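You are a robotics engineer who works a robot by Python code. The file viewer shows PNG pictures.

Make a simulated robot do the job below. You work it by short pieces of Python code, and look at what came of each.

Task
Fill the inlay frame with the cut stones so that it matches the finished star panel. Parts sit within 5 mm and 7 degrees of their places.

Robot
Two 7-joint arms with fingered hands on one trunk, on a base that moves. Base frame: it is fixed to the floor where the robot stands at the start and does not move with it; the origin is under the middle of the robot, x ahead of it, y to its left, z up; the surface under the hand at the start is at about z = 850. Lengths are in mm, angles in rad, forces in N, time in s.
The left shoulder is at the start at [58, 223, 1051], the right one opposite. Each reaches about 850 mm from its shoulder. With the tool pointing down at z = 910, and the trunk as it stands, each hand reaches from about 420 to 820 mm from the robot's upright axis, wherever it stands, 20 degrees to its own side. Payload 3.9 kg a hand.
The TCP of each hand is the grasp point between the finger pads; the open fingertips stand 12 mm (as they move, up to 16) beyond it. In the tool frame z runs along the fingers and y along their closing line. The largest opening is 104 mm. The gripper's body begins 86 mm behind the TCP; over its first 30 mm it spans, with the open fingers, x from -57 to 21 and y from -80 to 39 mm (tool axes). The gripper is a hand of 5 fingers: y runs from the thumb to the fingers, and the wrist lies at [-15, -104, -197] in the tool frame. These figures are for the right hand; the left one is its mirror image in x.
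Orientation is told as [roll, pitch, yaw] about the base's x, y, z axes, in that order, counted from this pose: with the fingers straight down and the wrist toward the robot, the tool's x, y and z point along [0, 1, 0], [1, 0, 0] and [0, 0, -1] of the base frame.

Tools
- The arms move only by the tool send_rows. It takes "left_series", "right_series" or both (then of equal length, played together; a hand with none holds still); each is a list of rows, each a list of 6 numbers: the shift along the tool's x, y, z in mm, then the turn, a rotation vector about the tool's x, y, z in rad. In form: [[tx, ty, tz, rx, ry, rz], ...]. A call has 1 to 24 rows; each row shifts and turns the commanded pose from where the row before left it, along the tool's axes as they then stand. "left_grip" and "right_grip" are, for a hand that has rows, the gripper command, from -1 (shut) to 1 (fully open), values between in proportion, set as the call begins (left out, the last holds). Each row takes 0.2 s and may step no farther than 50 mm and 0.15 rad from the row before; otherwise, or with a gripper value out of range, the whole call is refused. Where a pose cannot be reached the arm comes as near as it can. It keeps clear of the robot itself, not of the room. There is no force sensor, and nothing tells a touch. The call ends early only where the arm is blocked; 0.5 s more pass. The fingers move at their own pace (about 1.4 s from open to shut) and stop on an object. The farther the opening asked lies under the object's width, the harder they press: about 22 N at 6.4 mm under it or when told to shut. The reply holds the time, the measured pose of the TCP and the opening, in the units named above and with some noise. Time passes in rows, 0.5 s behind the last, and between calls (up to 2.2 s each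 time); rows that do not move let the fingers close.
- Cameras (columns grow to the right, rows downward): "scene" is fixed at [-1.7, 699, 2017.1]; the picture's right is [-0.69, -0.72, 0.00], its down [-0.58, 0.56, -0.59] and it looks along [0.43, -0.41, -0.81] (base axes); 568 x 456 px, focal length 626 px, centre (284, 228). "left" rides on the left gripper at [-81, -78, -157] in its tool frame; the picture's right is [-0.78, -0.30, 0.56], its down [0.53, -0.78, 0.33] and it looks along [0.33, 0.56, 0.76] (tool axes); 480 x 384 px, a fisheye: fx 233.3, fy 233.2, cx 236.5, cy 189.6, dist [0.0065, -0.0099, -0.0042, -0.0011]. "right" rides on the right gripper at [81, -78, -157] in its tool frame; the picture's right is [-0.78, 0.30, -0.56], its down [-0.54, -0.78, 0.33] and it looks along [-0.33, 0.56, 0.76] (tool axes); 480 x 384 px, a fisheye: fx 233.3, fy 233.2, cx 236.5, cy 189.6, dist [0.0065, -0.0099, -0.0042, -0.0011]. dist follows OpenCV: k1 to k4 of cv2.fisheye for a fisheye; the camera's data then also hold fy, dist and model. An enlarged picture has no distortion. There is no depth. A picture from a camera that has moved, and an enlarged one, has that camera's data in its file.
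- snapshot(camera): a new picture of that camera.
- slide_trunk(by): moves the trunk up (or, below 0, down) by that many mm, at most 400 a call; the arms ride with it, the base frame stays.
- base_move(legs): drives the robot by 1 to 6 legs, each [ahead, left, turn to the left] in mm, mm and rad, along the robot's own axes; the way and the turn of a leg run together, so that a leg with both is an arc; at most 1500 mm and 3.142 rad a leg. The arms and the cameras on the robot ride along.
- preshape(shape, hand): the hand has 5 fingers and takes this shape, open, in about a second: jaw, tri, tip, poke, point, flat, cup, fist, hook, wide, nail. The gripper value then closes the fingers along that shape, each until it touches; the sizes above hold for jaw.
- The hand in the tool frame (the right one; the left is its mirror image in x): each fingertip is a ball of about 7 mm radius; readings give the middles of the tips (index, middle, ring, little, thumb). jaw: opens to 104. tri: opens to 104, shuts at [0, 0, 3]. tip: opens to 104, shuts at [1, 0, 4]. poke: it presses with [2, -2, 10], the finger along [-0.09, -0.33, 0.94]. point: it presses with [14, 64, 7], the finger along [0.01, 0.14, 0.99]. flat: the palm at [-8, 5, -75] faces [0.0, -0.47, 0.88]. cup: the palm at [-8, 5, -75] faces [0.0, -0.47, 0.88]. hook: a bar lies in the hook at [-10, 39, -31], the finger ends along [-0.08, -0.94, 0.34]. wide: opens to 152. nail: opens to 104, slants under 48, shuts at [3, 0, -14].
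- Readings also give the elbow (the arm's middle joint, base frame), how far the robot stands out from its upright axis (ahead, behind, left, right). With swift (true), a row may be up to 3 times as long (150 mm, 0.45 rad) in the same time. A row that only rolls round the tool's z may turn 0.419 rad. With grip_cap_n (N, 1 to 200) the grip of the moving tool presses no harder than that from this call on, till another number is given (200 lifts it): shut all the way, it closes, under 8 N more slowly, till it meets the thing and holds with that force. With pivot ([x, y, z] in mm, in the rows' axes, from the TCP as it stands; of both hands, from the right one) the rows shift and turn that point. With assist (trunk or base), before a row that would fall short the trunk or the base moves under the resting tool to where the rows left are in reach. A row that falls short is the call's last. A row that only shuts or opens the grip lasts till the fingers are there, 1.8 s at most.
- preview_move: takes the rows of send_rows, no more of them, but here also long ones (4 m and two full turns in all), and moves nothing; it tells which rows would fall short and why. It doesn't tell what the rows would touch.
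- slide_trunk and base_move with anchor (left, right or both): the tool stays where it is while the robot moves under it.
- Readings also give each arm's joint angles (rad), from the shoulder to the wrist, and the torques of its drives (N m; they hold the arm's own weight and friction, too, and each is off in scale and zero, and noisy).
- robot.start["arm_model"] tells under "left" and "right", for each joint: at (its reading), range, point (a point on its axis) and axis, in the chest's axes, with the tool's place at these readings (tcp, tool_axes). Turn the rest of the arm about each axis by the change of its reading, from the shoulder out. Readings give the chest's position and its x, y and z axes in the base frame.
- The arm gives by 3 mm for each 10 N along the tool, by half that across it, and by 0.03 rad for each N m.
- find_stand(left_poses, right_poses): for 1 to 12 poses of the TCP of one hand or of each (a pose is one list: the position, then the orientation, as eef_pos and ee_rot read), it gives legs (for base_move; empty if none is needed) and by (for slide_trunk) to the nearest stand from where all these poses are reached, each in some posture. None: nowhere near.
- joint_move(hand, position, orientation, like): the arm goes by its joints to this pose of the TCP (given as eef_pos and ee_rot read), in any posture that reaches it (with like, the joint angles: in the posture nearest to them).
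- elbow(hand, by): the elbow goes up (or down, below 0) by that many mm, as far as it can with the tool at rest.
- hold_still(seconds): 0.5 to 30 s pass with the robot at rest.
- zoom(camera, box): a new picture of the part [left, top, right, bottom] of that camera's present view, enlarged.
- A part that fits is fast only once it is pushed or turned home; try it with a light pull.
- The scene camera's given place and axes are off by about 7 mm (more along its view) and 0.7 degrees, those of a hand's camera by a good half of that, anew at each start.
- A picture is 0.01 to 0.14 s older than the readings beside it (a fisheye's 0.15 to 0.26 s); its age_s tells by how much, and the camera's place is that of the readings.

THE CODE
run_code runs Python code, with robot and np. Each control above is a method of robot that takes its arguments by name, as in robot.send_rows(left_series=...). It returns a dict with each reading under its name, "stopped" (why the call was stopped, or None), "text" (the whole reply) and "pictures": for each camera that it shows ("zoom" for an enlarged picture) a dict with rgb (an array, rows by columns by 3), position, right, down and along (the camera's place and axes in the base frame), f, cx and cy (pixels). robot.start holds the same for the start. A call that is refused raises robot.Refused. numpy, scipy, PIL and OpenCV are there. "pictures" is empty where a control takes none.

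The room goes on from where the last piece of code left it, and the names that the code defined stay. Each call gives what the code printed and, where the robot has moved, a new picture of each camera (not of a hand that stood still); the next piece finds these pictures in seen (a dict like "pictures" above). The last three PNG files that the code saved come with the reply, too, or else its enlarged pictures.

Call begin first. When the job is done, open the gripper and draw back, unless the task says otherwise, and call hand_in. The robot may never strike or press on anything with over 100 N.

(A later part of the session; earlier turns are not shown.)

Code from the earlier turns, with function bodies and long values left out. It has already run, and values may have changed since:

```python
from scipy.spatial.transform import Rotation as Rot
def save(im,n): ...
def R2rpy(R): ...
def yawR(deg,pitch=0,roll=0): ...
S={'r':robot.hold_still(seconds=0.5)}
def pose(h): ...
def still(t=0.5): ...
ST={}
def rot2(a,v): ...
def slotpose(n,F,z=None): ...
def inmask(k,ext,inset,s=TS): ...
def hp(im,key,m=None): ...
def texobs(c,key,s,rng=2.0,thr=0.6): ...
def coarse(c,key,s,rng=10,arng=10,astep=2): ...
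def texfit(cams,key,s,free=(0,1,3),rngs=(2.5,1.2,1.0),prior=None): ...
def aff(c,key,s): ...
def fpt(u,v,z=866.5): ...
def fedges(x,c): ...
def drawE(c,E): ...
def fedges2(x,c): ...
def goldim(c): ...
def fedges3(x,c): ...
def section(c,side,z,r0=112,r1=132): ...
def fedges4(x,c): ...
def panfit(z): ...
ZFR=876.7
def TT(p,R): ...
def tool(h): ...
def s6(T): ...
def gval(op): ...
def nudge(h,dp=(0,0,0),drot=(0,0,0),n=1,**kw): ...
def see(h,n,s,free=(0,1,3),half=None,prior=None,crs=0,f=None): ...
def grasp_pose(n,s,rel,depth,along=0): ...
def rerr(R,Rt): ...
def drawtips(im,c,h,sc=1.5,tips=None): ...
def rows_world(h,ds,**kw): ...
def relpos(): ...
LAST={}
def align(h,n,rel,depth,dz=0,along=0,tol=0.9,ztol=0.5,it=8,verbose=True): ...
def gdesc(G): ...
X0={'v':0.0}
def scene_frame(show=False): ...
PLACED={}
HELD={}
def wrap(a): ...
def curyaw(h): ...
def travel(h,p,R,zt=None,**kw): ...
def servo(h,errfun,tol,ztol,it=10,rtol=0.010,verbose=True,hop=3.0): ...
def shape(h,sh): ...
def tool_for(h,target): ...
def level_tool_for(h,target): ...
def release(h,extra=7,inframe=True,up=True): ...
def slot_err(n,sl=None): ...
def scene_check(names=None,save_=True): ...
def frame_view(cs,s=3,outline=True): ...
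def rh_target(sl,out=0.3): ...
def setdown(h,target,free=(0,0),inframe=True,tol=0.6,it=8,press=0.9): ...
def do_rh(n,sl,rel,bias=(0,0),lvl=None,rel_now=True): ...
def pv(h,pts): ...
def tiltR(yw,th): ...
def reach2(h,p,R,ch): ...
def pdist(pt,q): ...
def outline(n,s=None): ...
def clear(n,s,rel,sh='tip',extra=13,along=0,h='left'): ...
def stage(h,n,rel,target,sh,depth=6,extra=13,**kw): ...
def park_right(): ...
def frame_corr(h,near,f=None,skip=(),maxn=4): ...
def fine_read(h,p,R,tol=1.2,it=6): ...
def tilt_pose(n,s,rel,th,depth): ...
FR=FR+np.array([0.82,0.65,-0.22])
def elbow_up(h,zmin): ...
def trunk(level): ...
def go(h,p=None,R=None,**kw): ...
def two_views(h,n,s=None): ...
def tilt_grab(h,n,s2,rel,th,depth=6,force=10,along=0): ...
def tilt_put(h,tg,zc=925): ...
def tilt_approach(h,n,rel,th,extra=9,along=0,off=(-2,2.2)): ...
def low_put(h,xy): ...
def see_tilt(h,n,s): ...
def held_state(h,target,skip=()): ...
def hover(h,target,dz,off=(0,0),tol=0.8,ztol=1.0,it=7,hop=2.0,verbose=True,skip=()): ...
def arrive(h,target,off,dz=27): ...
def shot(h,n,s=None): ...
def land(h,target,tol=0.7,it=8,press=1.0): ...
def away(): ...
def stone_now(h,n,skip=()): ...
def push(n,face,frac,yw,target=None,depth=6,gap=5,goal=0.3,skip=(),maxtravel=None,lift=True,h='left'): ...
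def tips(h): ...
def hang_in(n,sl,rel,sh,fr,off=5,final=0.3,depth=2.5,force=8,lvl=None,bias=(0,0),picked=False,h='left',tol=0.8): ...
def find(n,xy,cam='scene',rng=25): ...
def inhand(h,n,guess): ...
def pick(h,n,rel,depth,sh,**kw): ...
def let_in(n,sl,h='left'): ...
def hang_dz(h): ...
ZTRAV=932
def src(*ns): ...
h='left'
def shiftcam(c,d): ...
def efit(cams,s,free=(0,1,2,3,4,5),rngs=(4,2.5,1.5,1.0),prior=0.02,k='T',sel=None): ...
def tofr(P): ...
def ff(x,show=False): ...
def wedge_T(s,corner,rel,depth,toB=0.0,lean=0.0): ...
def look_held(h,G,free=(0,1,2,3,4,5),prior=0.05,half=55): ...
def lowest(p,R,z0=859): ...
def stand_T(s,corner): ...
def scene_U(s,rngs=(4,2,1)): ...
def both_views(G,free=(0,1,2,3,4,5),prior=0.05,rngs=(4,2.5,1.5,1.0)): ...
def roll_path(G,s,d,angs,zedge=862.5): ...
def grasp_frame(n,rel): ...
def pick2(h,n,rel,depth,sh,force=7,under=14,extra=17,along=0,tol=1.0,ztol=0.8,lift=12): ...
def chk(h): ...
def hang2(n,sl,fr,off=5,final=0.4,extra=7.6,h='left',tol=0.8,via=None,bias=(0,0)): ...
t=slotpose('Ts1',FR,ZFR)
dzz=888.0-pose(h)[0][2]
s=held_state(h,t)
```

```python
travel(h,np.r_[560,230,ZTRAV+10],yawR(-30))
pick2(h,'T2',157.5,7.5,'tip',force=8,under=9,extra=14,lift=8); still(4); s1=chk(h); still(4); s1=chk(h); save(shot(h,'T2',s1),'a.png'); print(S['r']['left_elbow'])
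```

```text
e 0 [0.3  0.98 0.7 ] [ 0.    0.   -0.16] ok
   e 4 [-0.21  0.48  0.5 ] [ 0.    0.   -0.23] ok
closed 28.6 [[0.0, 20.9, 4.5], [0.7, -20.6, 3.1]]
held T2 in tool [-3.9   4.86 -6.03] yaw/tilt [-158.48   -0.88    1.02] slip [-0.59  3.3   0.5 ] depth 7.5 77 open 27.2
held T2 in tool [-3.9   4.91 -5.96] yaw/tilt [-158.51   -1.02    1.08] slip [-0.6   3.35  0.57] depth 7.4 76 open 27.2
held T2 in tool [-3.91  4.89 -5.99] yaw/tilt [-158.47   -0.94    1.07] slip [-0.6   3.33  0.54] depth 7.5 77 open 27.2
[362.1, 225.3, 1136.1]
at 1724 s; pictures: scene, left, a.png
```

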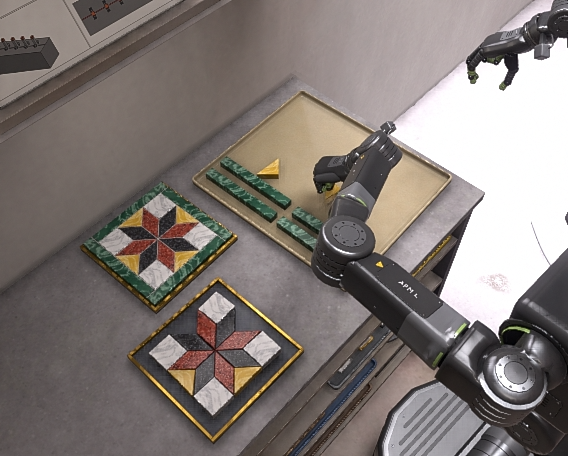

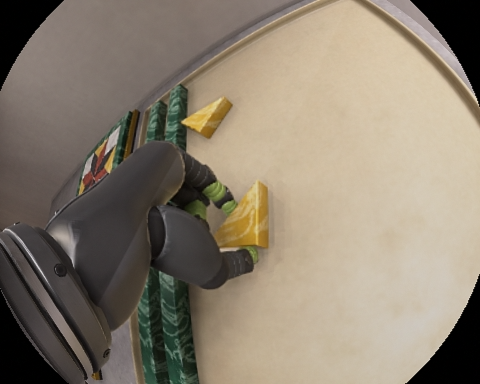

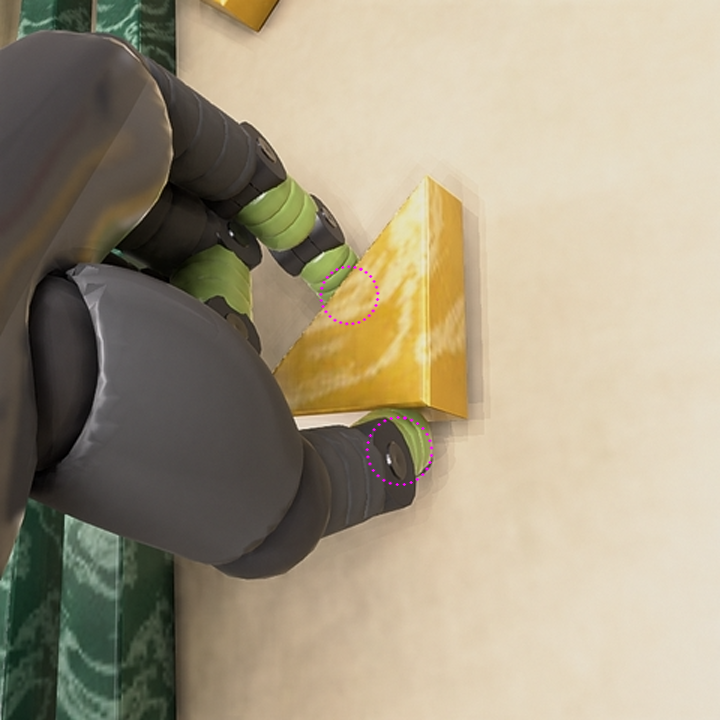

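```python
hang2('T2','Ts0',(1,0),via=(590,230,-5),extra=6.6); print(S['r']['left_elbow'],pose(h)[0])
```

```text
held T2 in tool [-3.92  3.79 -4.34] yaw/tilt [-158.37   -0.46    1.47] slip [-0.61  2.23  2.19] depth 5.8 78 open 26.7
held T2 in tool [-4.79  4.02 -5.88] yaw/tilt [-158.29   -0.02    1.25] slip [-1.48  2.46  0.65] depth 7.4 78 open 26.7
   e 1 [0.23 0.95 0.96] [ 0.    0.   -0.29] ok
   refs [('R2', [0.7, -0.6]), ('K3', [0.6, -0.7]), ('S1', [2.1, -0.5]), ('S2', [0.9, -0.9])] tilt [0.44 1.44]
held T2 in tool [-4.1   3.73 -6.98] yaw/tilt [-158.29   -0.18    1.26] slip [-0.79  2.17 -0.45] depth 8.4 78 open 26.7
hang 15.0
   e 3 [-0.82  0.35  1.05] [ 0.    0.   -0.14] ok
   refs [('R2', [-0.4, 0.6]), ('K3', [-0.3, 0.1]), ('S1', [1.1, -0.1]), ('S2', [-0.3, 0.6])] tilt [0.47 1.88]
   e 0 [-1.1  -0.26  0.  ] [ 0.    0.   -0.22] 
   e 1 [ 0.44  0.65 -1.83] [ 0.    0.   -0.18] 
   e 2 [-0.01  0.66 -1.63] [0.   0.   1.06] 
   e 3 [-0.58 -0.57 -0.31] [ 0.    0.   -0.84] ok
   refs [('R2', [-0.1, 1.0]), ('K3', [-0.1, 0.7]), ('S1', [1.4, 0.5]), ('S2', [0.0, 1.0])] tilt [0.51 1.09]
hanging at [1.02 0.54 0.84] 14.854075560426281
[174.9, 520.2, 1132.6] [564.6 447.2 888.2]
at 1748 s; pictures: scene, left, a.png
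```

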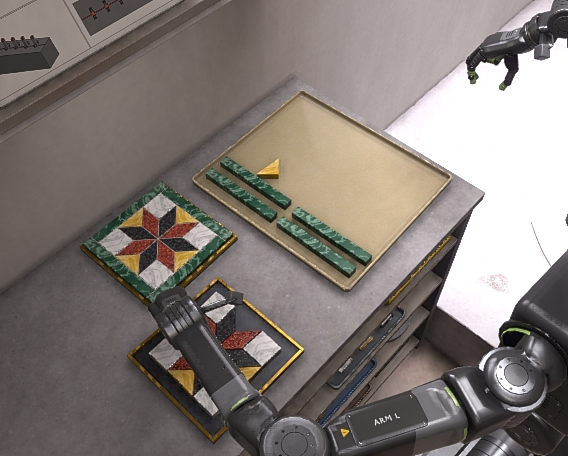

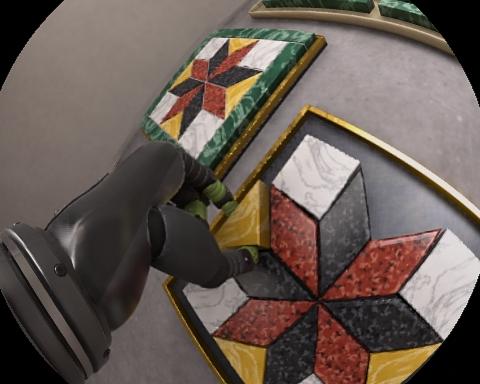

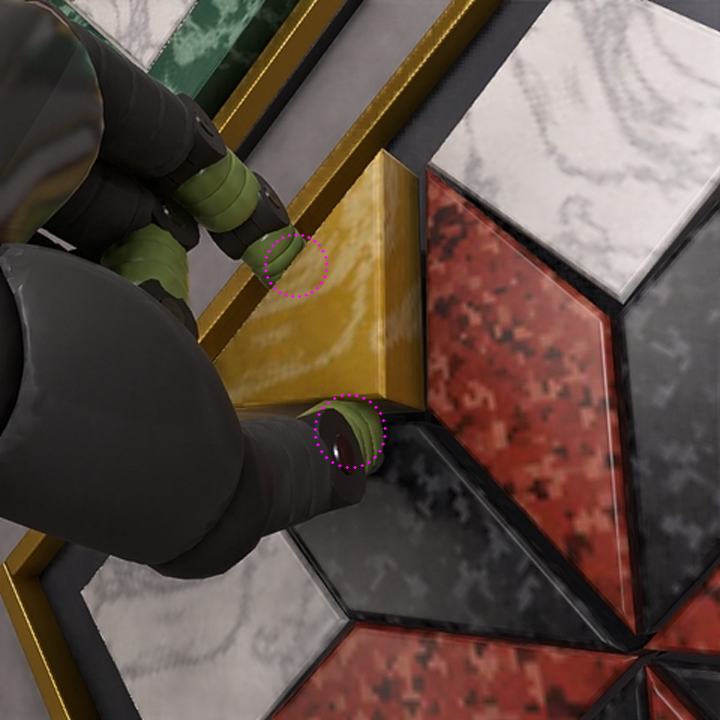

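```python
t=slotpose('Ts0',FR,ZFR)
nudge(h,(0,0,-1.5),n=2); still(); s=held_state(h,t); ST['T2']=np.r_[s[:2],ZFR,s[3]]; e=slot_err('T2','Ts0'); print(pose(h)[0],e,s[2]-ZFR,s[4:],LAST['used'])
LAST['im0']=shot(h,'T2')
if s[2]-ZFR<15 and np.abs(e[:2]).max()<2 and np.abs(s[4:]).max()<4: let_in('T2','Ts0')
```

```text
[564.2 447.  888.2] [0.62 0.35 0.48] 15.238409550781057 [0.57 1.07] [('R2', [-0.6, 0.1]), ('K3', [-0.7, -0.2]), ('S1', [1.0, -0.3]), ('S2', [-0.5, -0.1])]
at 1749 s; pictures: scene, 4797_zoom.png, 4798_zoom.png, 4800_zoom.png
```

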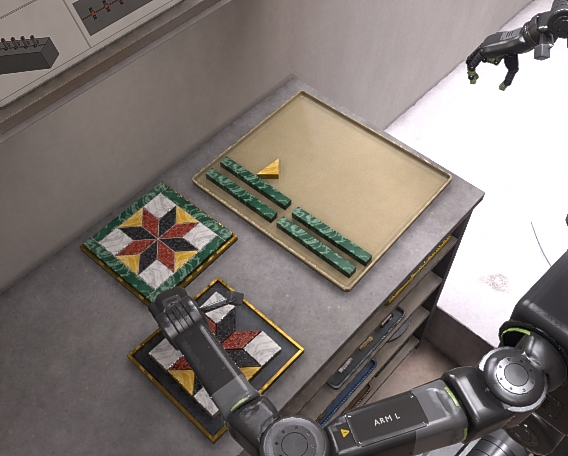

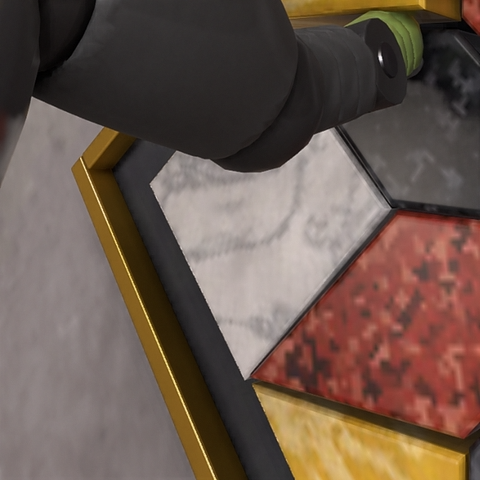

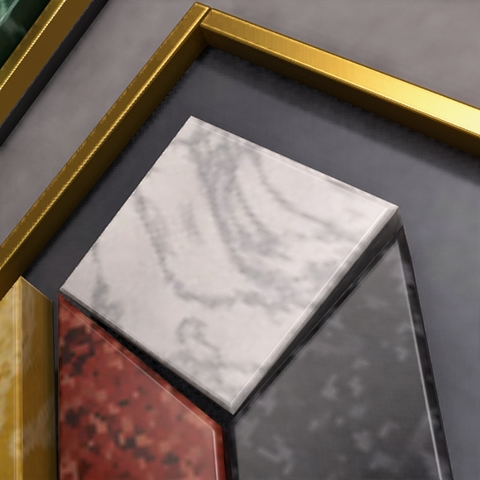

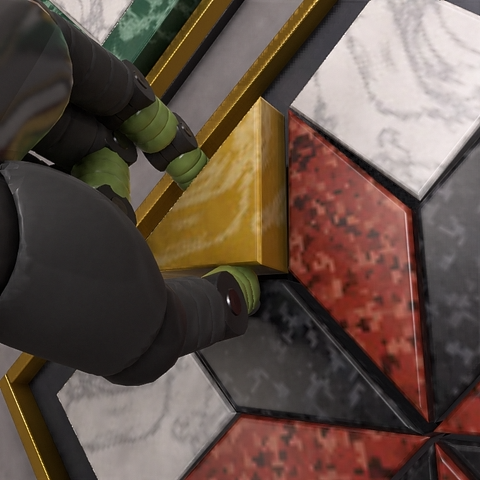

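```python
let_in('T2','Ts0'); travel(h,np.r_[620,100,ZTRAV+10],yawR(0)); still(); scene_check()
```

```text
released T2 moved [ 0.08 -1.75  0.   -0.03] {'n': 75, 'of': 87, 'rms': 0.178} [('R2', [-0.5, -0.1]), ('K3', [-0.6, 0.2]), ('S2', [0.0, 0.1]), ('S1', [1.3, 0.2])]
lies [ 566.34  441.52  877.56 -176.3    -0.6     1.46] {'n': 82, 'of': 87, 'rms': 0.155} [ 0.59 -1.4   0.45]
K3 Ks0 err [-0.24  0.75 -0.75] change [-0.35 -0.26  0.15] 137 
R3 Rs1 err [-0.3  -0.55 -0.5 ] change [ 0.56 -0.59 -1.01] 152 
K1 Ks2 err [-0.62 -0.24  0.08] change [-0.04 -0.03  0.15] 120 
R4 Rs3 err [ 0.08  0.77 -0.36] change [-0.   -0.01  0.01] 130 
K4 Ks4 err [-0.13  0.38  0.34] change [-0.01  0.03  0.11] 125 
R1 Rs5 err [1.19 0.89 0.35] change [-0.01 -0.01  0.01] 146 
K2 Ks6 err [ 0.52 -0.88 -0.2 ] change [ 0.01  0.   -0.02] 126 
R2 Rs7 err [ 0.14 -1.29 -0.98] change [-0.45 -0.45 -0.56] 142 
S1 Ss0 err [-0.62  0.01  0.33] change [ 1.31 -0.56 -0.79] 184 
S3 Ss1 err [ 0.34  0.96 -1.15] change [-0.01 -0.01  0.  ] 178 
S4 Ss2 err [ 0.31  0.18 -2.24] change [ 0.04 -0.13  0.17] 161 
S2 Ss3 err [ 1.04 -1.78  2.41] change [ 0.04 -0.    0.01] 165 
T4 Ts2 err [0.68 0.28 0.31] change [-0.01  0.02  0.06] 69 
T3 Ts1 err [-0.61 -0.07 -1.98] change [0.16 0.16 0.08] 67 
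T2 Ts0 err [ 0.41 -1.62  0.33] change [-0.16 -0.22 -0.12] 73
at 1757 s; pictures: scene, left, a.png, frame.png
```

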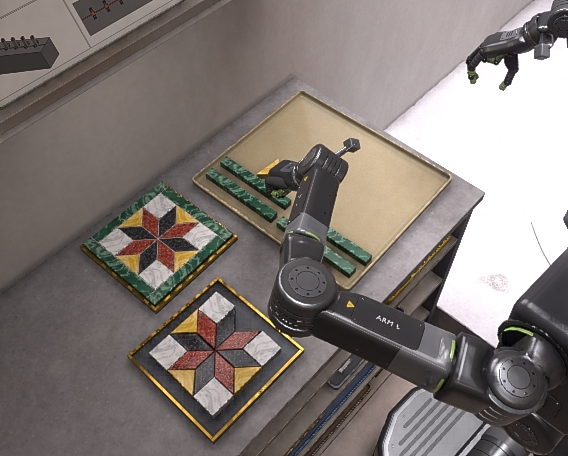

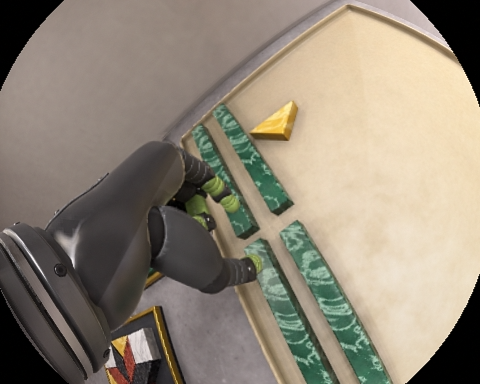

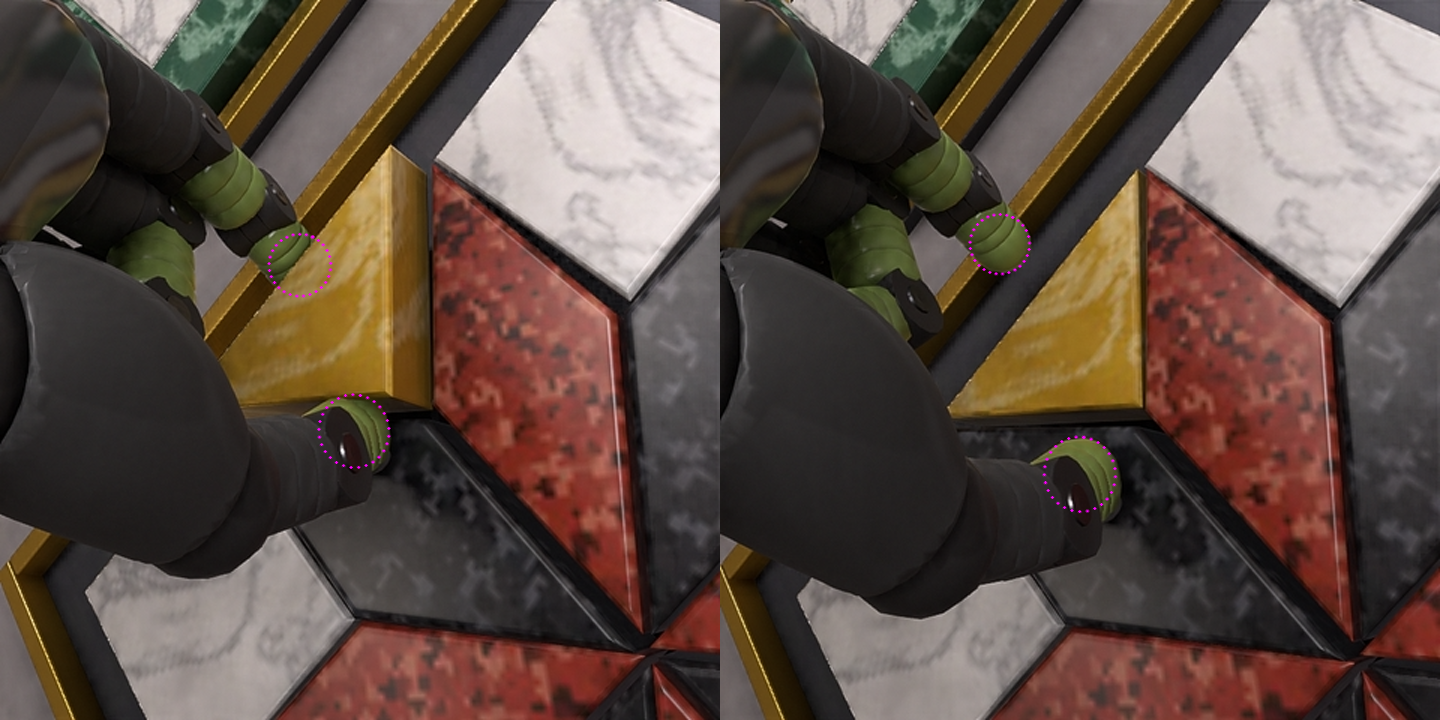

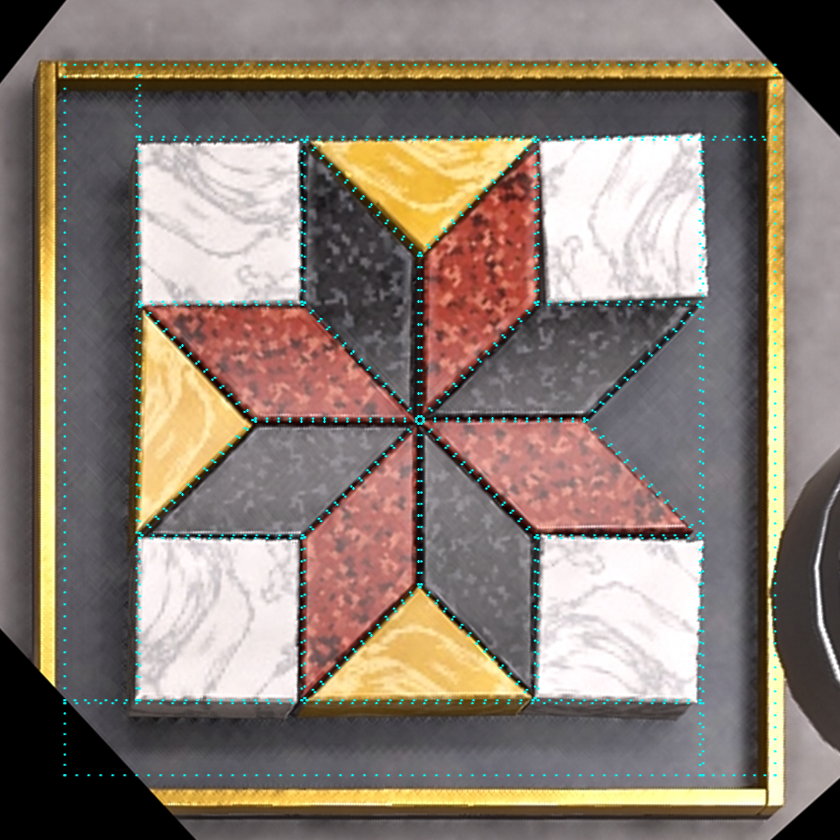

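```python
X0['v']=0
for rel in(157.5,-157.5):
    p,R,w=grasp_pose('T1',ST['T1'],rel,7.5); print(rel,p,clear('T1',ST['T1'],rel,'tip',14))
    print(pv(h,[(np.r_[p[:2]-[60,0],ZTRAV],R),(p+[0,0,22],R),(p,R)]))
    for pit in(-8,-15,-22):
        R2=R@Rot.from_euler('x',-pit,degrees=True).as_matrix(); print('  ',pit,R2[:,2],pv(h,[(np.r_[p[:2]-[60,0],ZTRAV],R2),(p+[0,0,22],R2),(p,R2)])[:60])
    for th in(-30,-15,15,30):
        R2=tiltR(ST['T1'][3]+rel,th); print('  th',th,R2[:,2],pv(h,[(np.r_[p[:2]-[60,0],ZTRAV],R2),(p+[0,0,22],R2),(p,R2)])[:60])
```

```text
157.5 [757.35  35.29 872.6 ] ((np.float64(16.1), 'B2'), (np.float64(4.7), 'B2'))
left hand would fall short: row 2, 3 (row 2: the arm is stretched; short by 13.0 mm and 0.0 rad; the last pose is in reach with the trunk moved by -50.0 mm; with assist the robot looks for a place from which the rows are in reach)
   -8 [-0.13  0.05 -0.99] left hand would fall short: row 3, 4 (row 3: the arm is stre
   -15 [-0.24  0.1  -0.97] left hand would fall short: row 2, 3, 4 (row 2: the arm is s
   -22 [-0.35  0.14 -0.93] left hand would fall short: row 2, 3, 4 (row 2: the arm is s
  th -30 [-0.19 -0.46 -0.87] left hand would fall short: row 3, 4 (row 3: the arm is stre
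  th -15 [-0.1  -0.24 -0.97] left hand would fall short: row 3, 4 (row 3: the arm is stre
  th 15 [ 0.1   0.24 -0.97] left hand would fall short: row 3, 4 (row 3: the arm is stre
  th 30 [ 0.19  0.46 -0.87] left hand would fall short: row 3, 4 (row 3: the arm is stre
-157.5 [757.44  28.11 872.6 ] ((np.float64(27.9), 'B2'), (np.float64(4.7), 'B2'))
left hand would fall short: row 3, 4 (row 3: the arm is stretched; short by 31.0 mm and 0.0 rad; the last pose is in reach with the trunk moved by -100.0 mm; with assist the robot looks for a place from which the rows are in reach)
   -8 [-0.13 -0.05 -0.99] left hand would fall short: row 3, 4 (row 3: the arm is stre
   -15 [-0.24 -0.1  -0.97] left hand would fall short: row 2, 3, 4 (row 2: the arm is s
   -22 [-0.34 -0.15 -0.93] left hand would fall short: row 2, 3, 4 (row 2: the arm is s
  th -30 [ 0.2  -0.46 -0.87] every row is in reach
  th -15 [ 0.1  -0.24 -0.97] every row is in reach
  th 15 [-0.1   0.24 -0.97] left hand would fall short: row 2, 3, 4 (row 2: the arm is s
  th 30 [-0.2   0.46 -0.87] left hand would fall short: row 2, 3, 4 (row 2: joint 2 at i
at 1757 s; pictures: scene
```

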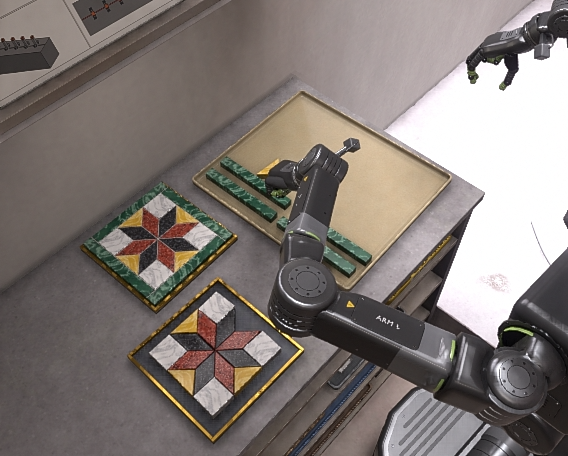

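```python
travel(h,np.r_[600,20,990],yawR(-15)); print(S['r']['left_elbow'])
trunk(5); print(S['r']['left_elbow'],S['r']['right_elbow'],pose('left')[0],pose('right')[0],S['r']['trunk travel left (down, up)'])
for rel in(157.5,-157.5):
    p,R,w=grasp_pose('T1',ST['T1'],rel,7.5)
    print(pv(h,[(np.r_[p[:2]-[60,0],ZTRAV],R),(p+[0,0,22],R),(p,R)]))
t=slotpose('Ts3',FR,ZFR+14)
for rel in(-157.5,157.5,0):
    p,R,w=grasp_pose('T1',t,rel,7.5); print(rel,pv(h,[(np.r_[560,200,ZTRAV],yawR(wrap(t[3]+rel)/2)),(np.r_[p[:2],ZTRAV],R),(p,R)]))
```

```text
[339.5, 321.4, 1197.5]
[368.8, 266.5, 965.6] [175.5, -525.6, 1011.1] [598.2  21.1 950.4] [ 478.  -381.2 1007.8] [-180.0, 212.0]
every row is in reach
left hand would fall short: row 3, 4 (row 3: the arm is stretched; short by 11.0 mm and 0.0 rad; the last pose is in reach with the trunk moved by -50.0 mm; with assist the robot looks for a place from which the rows are in reach)
-157.5 every row is in reach
157.5 every row is in reach
0 every row is in reach
at 1763 s; pictures: scene, right, left
```

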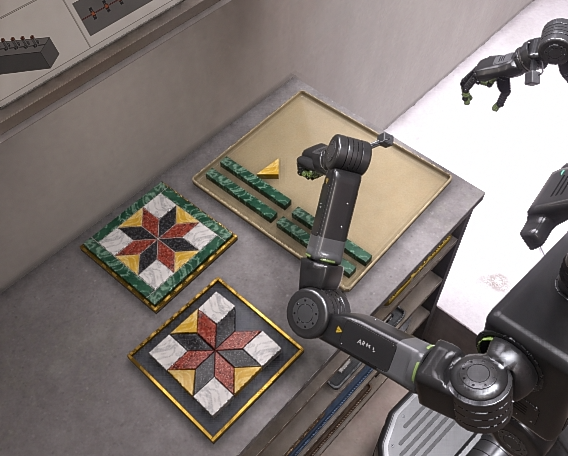

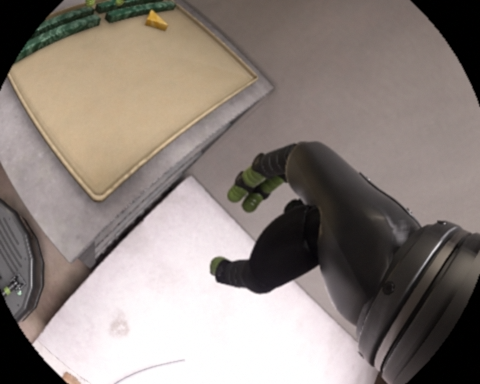

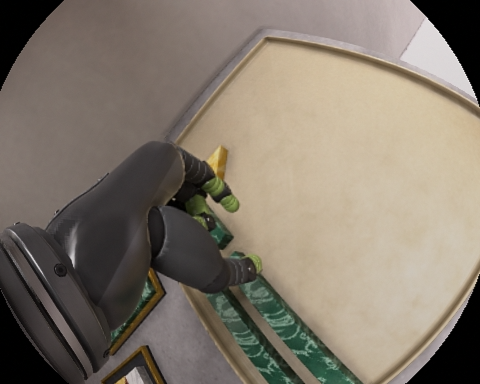

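```python
print(elbow_up(h,1080))
pick2(h,'T1',157.5,7,'tip',force=8,under=9,extra=14,lift=8); still(2); s1=chk(h); save(shot(h,'T1',s1),'a.png'); print(S['r']['left_elbow'])
```

```text
1087.0
   e 0 [ 0.66  1.57 -0.2 ] [0.   0.   0.15] ok
   e 6 [ 0.64  0.31 -0.2 ] [0.   0.   0.02] ok
closed 26.9 [[0.1, 17.6, 3.3], [-0.4, -22.0, 3.3]]
held T1 in tool [-3.47  1.78 -4.05] yaw/tilt [-157.81   -0.78    0.49] slip [-1.57 -1.99 -1.92] depth 8.7 74 open 26.9
held T1 in tool [-3.58  1.5  -4.32] yaw/tilt [-157.81   -0.84    0.7 ] slip [-1.68 -2.27 -2.19] depth 9.0 74 open 26.9
[382.2, 204.4, 1054.2]
at 1786 s; pictures: scene, left, a.png
```

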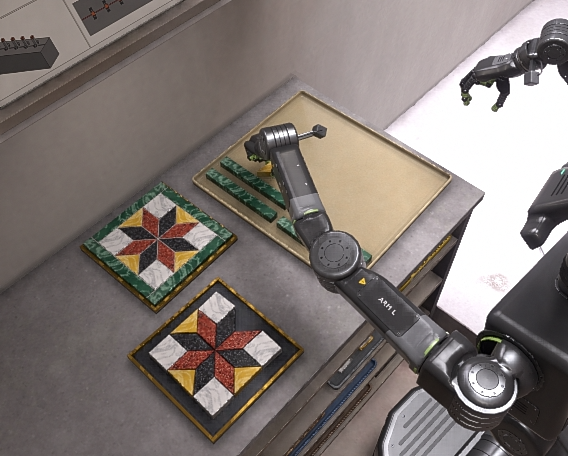

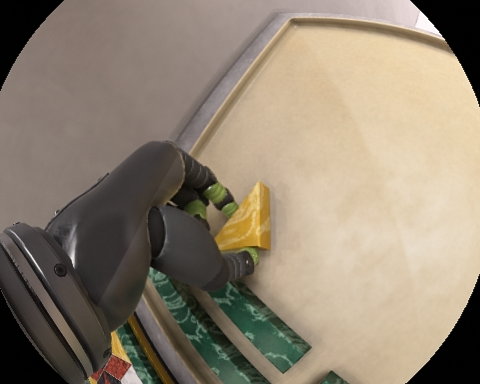

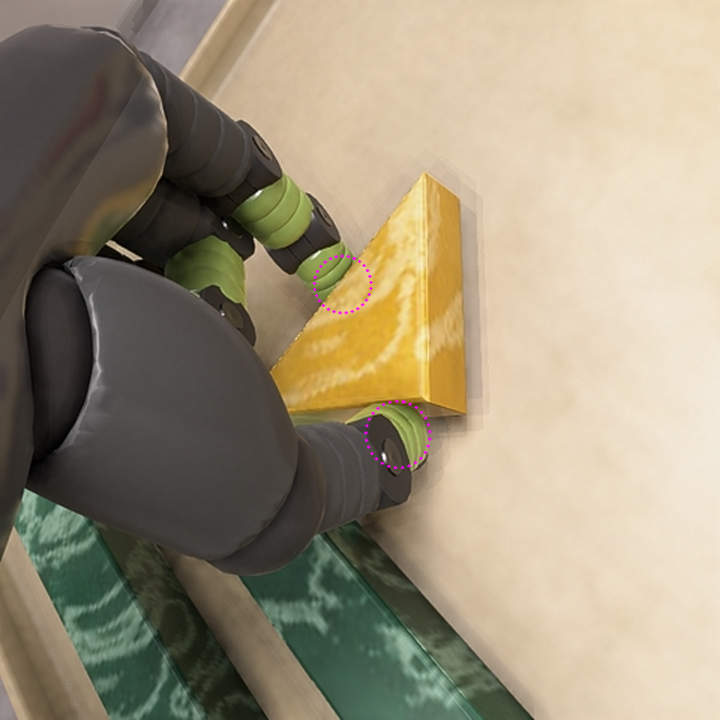

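```python
nudge(h,(-25,-5,22),n=3); go(h,np.r_[640,20,ZTRAV],yawR(-25),step=25); print(S['r']['left_elbow'])
go(h,np.r_[560,200,ZTRAV],yawR(-60),step=28,ang=0.1); print(S['r']['left_elbow'],S['r']['left_joint angles']); still(); chk(h)
t=slotpose('Ts3',FR,ZFR); p,R=level_tool_for(h,t); print(p,np.degrees(R2rpy(R)))
go(h,np.r_[p[:2]+[0,-15],ZTRAV],R,step=28,ang=0.1); still(); print(S['r']['left_elbow'],S['r']['left_joint angles']); s1=chk(h)
print([j['range'] for j in robot.start['arm_model']['left']['joints']] if 'joints' in robot.start['arm_model']['left'] else robot.start['arm_model']['left'])
```

```text
[369.4, 314.4, 1070.9]
[281.0, 460.1, 1043.7] [1.648, 0.876, -1.213, 1.574, 1.735, -1.264, -0.367]
held T1 in tool [-4.16  0.52 -3.87] yaw/tilt [-158.2    -0.53    0.56] slip [-2.26 -3.25 -1.75] depth 8.5 72 open 26.8
[494.64 356.55 872.83] [   0.      0.   -108.33]
[257.1, 483.7, 1040.2] [1.606, 0.974, -1.108, 1.257, 2.065, -1.871, -1.443]
held T1 in tool [-2.07  2.6  -2.41] yaw/tilt [-159.4     0.68    0.27] slip [-0.17 -1.17 -0.28] depth 7.1 70 open 25.5
{'at': [1.91969, 0.69324, -0.75887, 1.50744, 1.14529, -2.01341, 0.57055], 'range': [[-1.15192, 2.96706], [-0.40143, 2.56563], [-2.56563, 2.56563], [0.03491, 2.51327], [-2.86234, 2.86234], [-2.00713, 2.00713], [-3.00197, 3.00197]], 'point': [[37.2, 153.0, 0.4], [37.2, 222.5, 0.4], [108.1, 285.3, 26.5], [277.0, 421.2, 103.9], [311.4, 387.4, 190.2], [354.2, 287.0, 364.5], [394.3, 287.0, 326.8]], 'axis': [[0.0001, -1.0, -0.0005], [-0.3443, -0.0005, 0.9388], [-0.7221, -0.639, -0.2652], [0.6724, -0.5578, -0.4866], [-0.2084, 0.4882, -0.8475], [-0.3694, -0.8417, -0.3939], [-0.7291, -0.0004, 0.6844]], 'slides': [False, False, False, False, False, False, False], 'tcp': [490.7, 272.1, 187.9], 'tool_axes': [[-0.0004, 1.0, 0.0002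], [0.9854, 0.0003, 0.1704], [0.1704, 0.0002, -0.9854]]}
at 1796 s; pictures: scene, left, 4936_zoom.png, 4944_zoom.png
```

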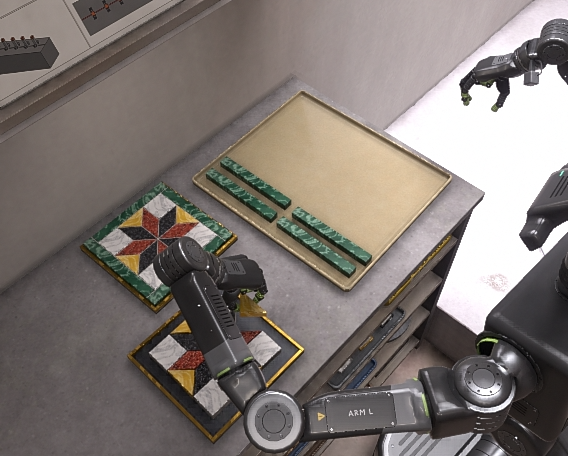

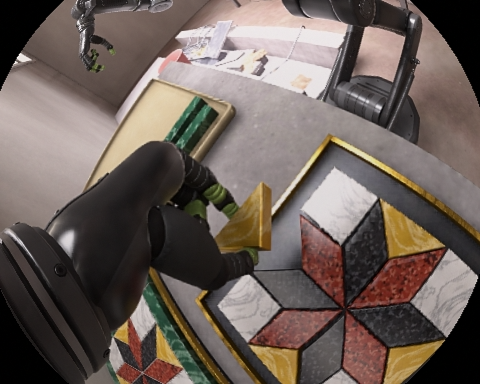

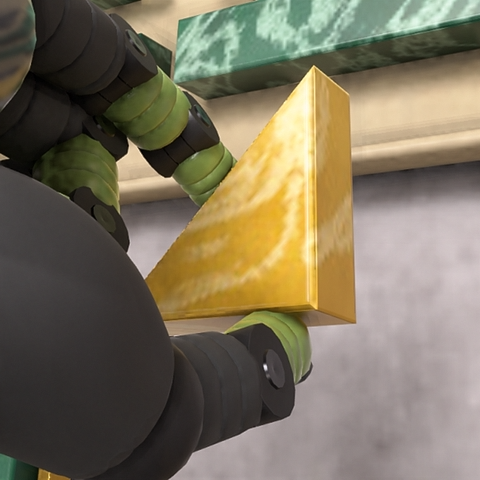

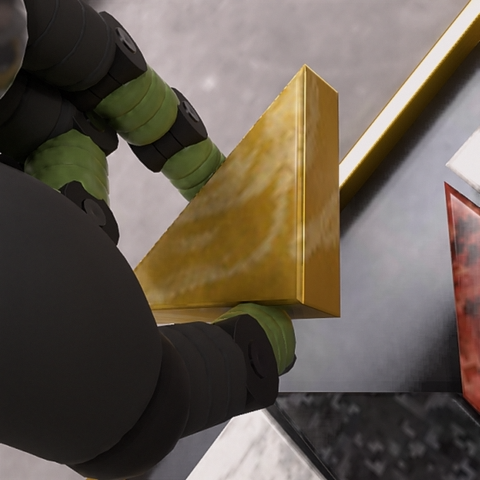

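```python
hang2('T1','Ts3',(0,-1),extra=6.4,final=0.6); print(S['r']['left_elbow'],pose(h)[0])
```

```text
held T1 in tool [-3.85  2.7  -4.54] yaw/tilt [-159.61    0.54    0.55] slip [-1.94 -1.07 -2.41] depth 9.2 71 open 25.5
   e 3 [ 0.22  0.24 -0.76] [0.   0.   0.14] ok
   refs [('K2', [0.4, -0.3]), ('R1', [0.2, -0.3]), ('S4', [0.1, -0.7]), ('S2', [0.7, -0.4])] tilt [-0.61  0.17]
held T1 in tool [-4.43  1.96 -4.35] yaw/tilt [-158.42    1.47   -0.2 ] slip [-2.52 -1.81 -2.22] depth 9.0 71 open 24.2
hang 15.4
   e 1 [0.56 0.7  0.92] [ 0.    0.   -0.03] ok
   refs [('K2', [-0.1, 0.5]), ('R1', [0.1, 0.5]), ('S4', [0.3, 0.5]), ('S2', [-0.3, 0.5])] tilt [-0.73 -1.18]
   e 0 [-0.27  1.29 -0.48] [ 0.    0.   -0.21] 
   e 1 [-0.08  0.99  0.39] [0.   0.   0.91] 
   e 2 [0.07 0.33 0.2 ] [0.  0.  0.8] ok
   refs [('K2', [-0.3, 0.6]), ('R1', [-0.1, 0.5]), ('S4', [0.0, 0.4]), ('S2', [-0.5, 0.5])] tilt [ 0.65 -2.54]
hanging at [-0.09 -0.93 -0.8 ] 14.721234321334464
[245.1, 490.8, 1025.5] [495.9 356.7 888.2]
at 1812 s; pictures: scene, left, a.png
```

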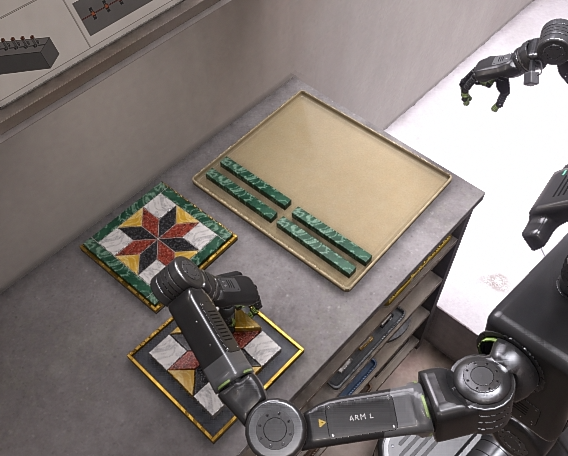

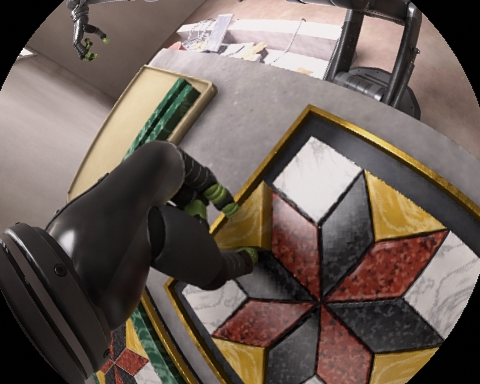

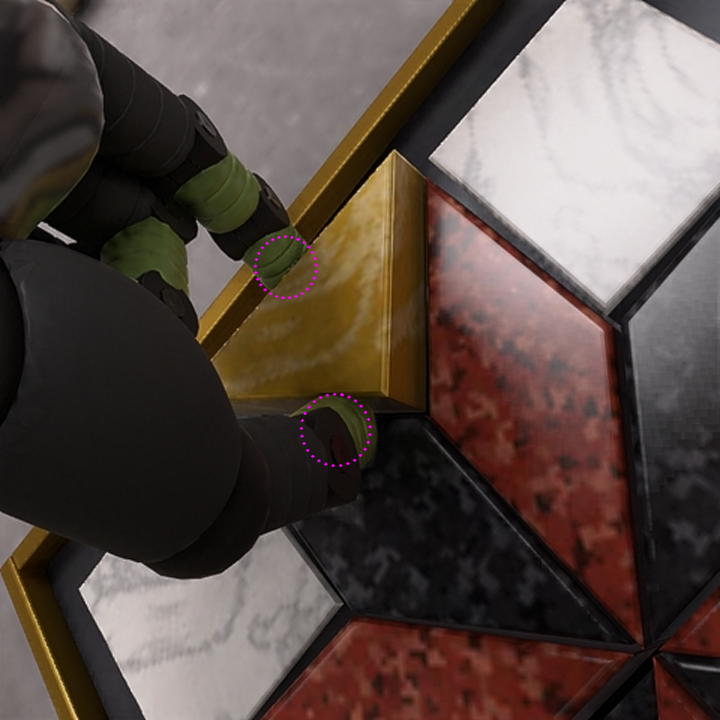

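```python
let_in('T1','Ts3'); travel(h,np.r_[560,200,ZTRAV+10],yawR(-50)); travel(h,np.r_[620,60,ZTRAV+10],yawR(0)); still(); scene_check(); print(S['r']['left_elbow'])
```

```text
released T1 moved [-0.09 -1.09  0.    0.58] {'n': 72, 'of': 88, 'rms': 0.152} [('K2', [-0.1, 0.8]), ('R1', [-0.3, 0.7]), ('S4', [0.0, 0.5]), ('S2', [-0.5, 0.6])]
lies [490.32 355.57 875.85  92.74   0.5    1.79] {'n': 68, 'of': 82, 'rms': 0.142} [-0.24 -2.01 -0.22]
K3 Ks0 err [-0.24  0.76 -0.71] change [0.   0.02 0.04] 141 
R3 Rs1 err [-0.33 -0.53 -0.49] change [-0.03  0.02  0.01] 153 
K1 Ks2 err [-0.61 -0.29 -0.04] change [ 0.02 -0.05 -0.12] 135 
R4 Rs3 err [ 0.09  0.78 -0.35] change [0.   0.   0.01] 130 
K4 Ks4 err [-0.11  0.35  0.22] change [ 0.02 -0.02 -0.11] 129 
R1 Rs5 err [1.   1.07 0.19] change [-0.2   0.17 -0.16] 144 
K2 Ks6 err [ 0.55 -0.7  -0.21] change [ 0.02  0.18 -0.01] 126 
R2 Rs7 err [ 0.24 -1.26 -0.96] change [0.09 0.04 0.01] 145 
S1 Ss0 err [-0.7  -0.07  0.34] change [-0.08 -0.08  0.01] 188 
S3 Ss1 err [ 0.35  0.97 -1.13] change [0.01 0.01 0.02] 179 
S4 Ss2 err [ 0.3   0.18 -2.31] change [-0.01  0.   -0.07] 160 
S2 Ss3 err [ 1.02 -1.78  2.41] change [-0.02  0.   -0.01] 161 
T4 Ts2 err [0.69 0.28 0.26] change [ 0.01  0.   -0.05] 71 
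T3 Ts1 err [-0.62 -0.06 -1.94] change [-0.01  0.    0.04] 76 
T2 Ts0 err [ 0.4  -1.59  0.31] change [-0.02  0.03 -0.02] 72 
T1 Ts3 err [-0.3  -2.01 -0.05] change [-0.05 -0.01  0.17] 75 
[366.7, 334.0, 1084.6]
at 1822 s; pictures: scene, left, a.png, frame.png
```

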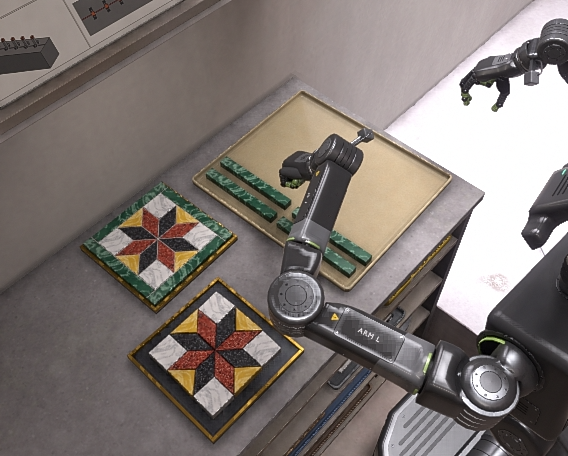

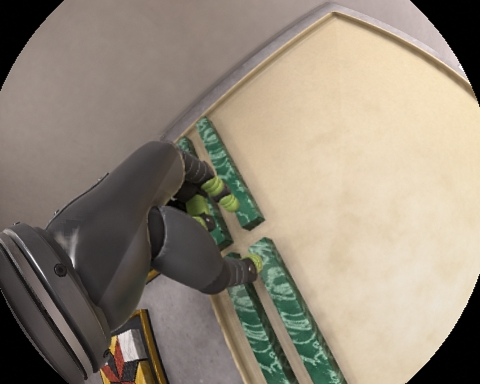

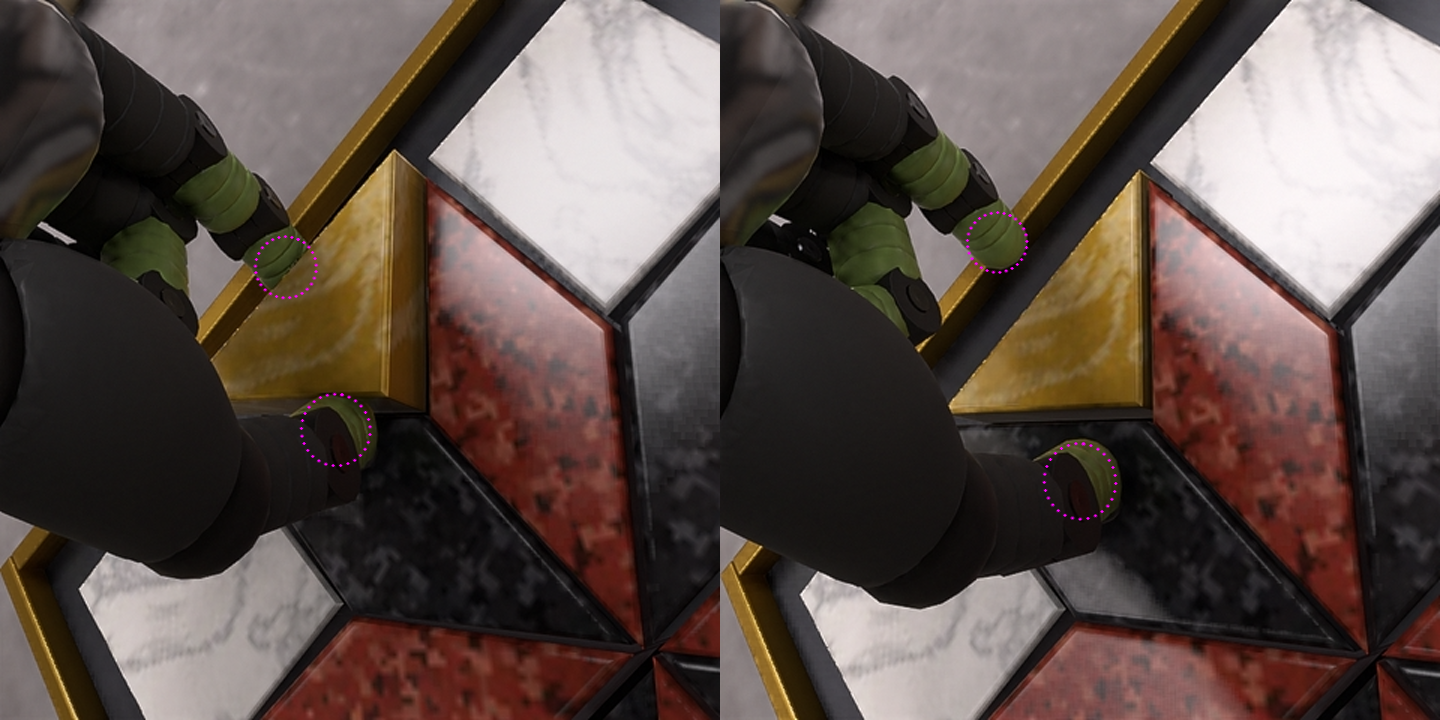

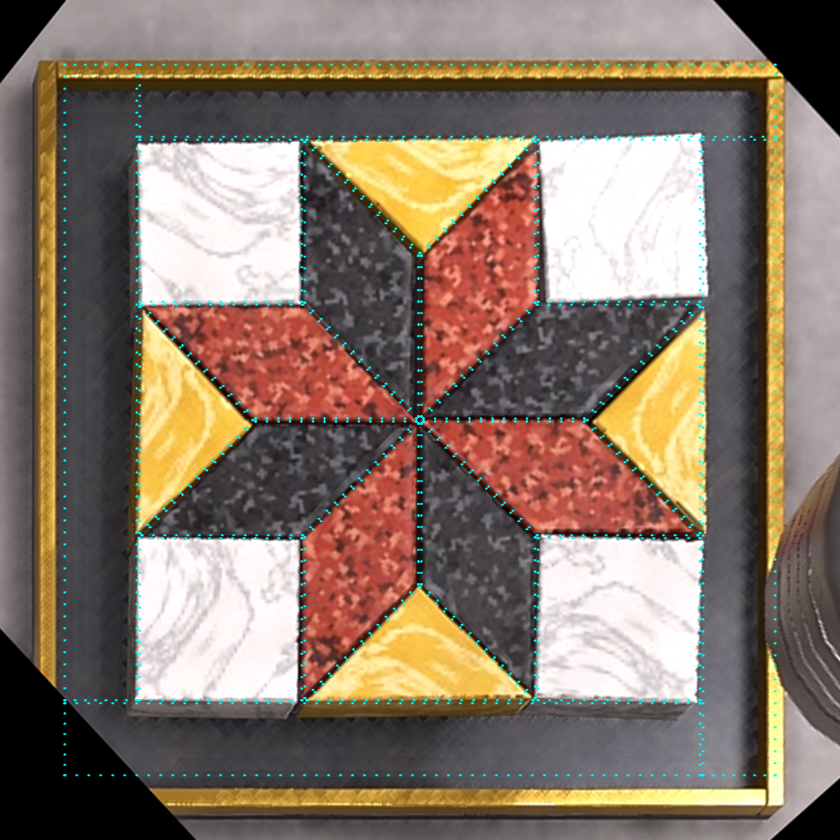

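```python
def lanes():
    out={}
    for nm,ax,sg in[('far',0,1),('left',1,1),('near',0,-1),('right',1,-1)]:
        L=sorted([(round(120.05-float((sg*tofr(np.c_[outline(n),np.zeros(len(outline(n)))])[:,ax]).max()),1),n) for n in PLACED if n[0]!='B'])[:3]; out[nm]=L
    print(out)
lanes()
travel(h,np.r_[560,200,ZTRAV+5],yawR(-50)); shape(h,'poke')
im1=push('S2',0,0.2,-90,goal=0.5,gap=4)
im2=push('T1',1,0.5,-90,goal=0.5,gap=4)
save(np.hstack([im1,im2]),'a.png')
```

```text
{'far': [(24.5, 'S2'), (26.1, 'T2'), (27.2, 'S1')], 'left': [(25.2, 'S3'), (25.4, 'T3'), (26.6, 'S1')], 'near': [(25.9, 'S4'), (26.5, 'S3'), (27.2, 'T4')], 'right': [(23.8, 'S2'), (24.6, 'T1'), (25.8, 'S4')]}
push S2 by 2.5 dir 96 clear (np.float64(12.191753809615918), 'T1')
   travel 0.0 remaining 2.56 876.0 4
   travel 1.5 remaining 2.65 875.6 4
   travel 3.1 remaining 2.68 874.2 4
   travel 4.7 remaining 1.83 876.2 4
   travel 5.8 remaining -0.33 875.2 4
  now [ 0.5   0.2  -0.48]
push T1 by 2.0 dir 93 clear (np.float64(29.57355357099332), 'R1')
   travel 0.0 remaining 2.04 873.1 4
   travel 1.2 remaining 2.18 874.0 4
   travel 2.5 remaining 2.16 873.9 4
   travel 3.8 remaining 1.68 873.7 4
   travel 4.8 remaining 1.24 873.7 4
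   travel 5.6 remaining -0.10 874.4 4
  now [-0.61  0.1  -0.12]
at 1853 s; pictures: scene, left, a.png
```

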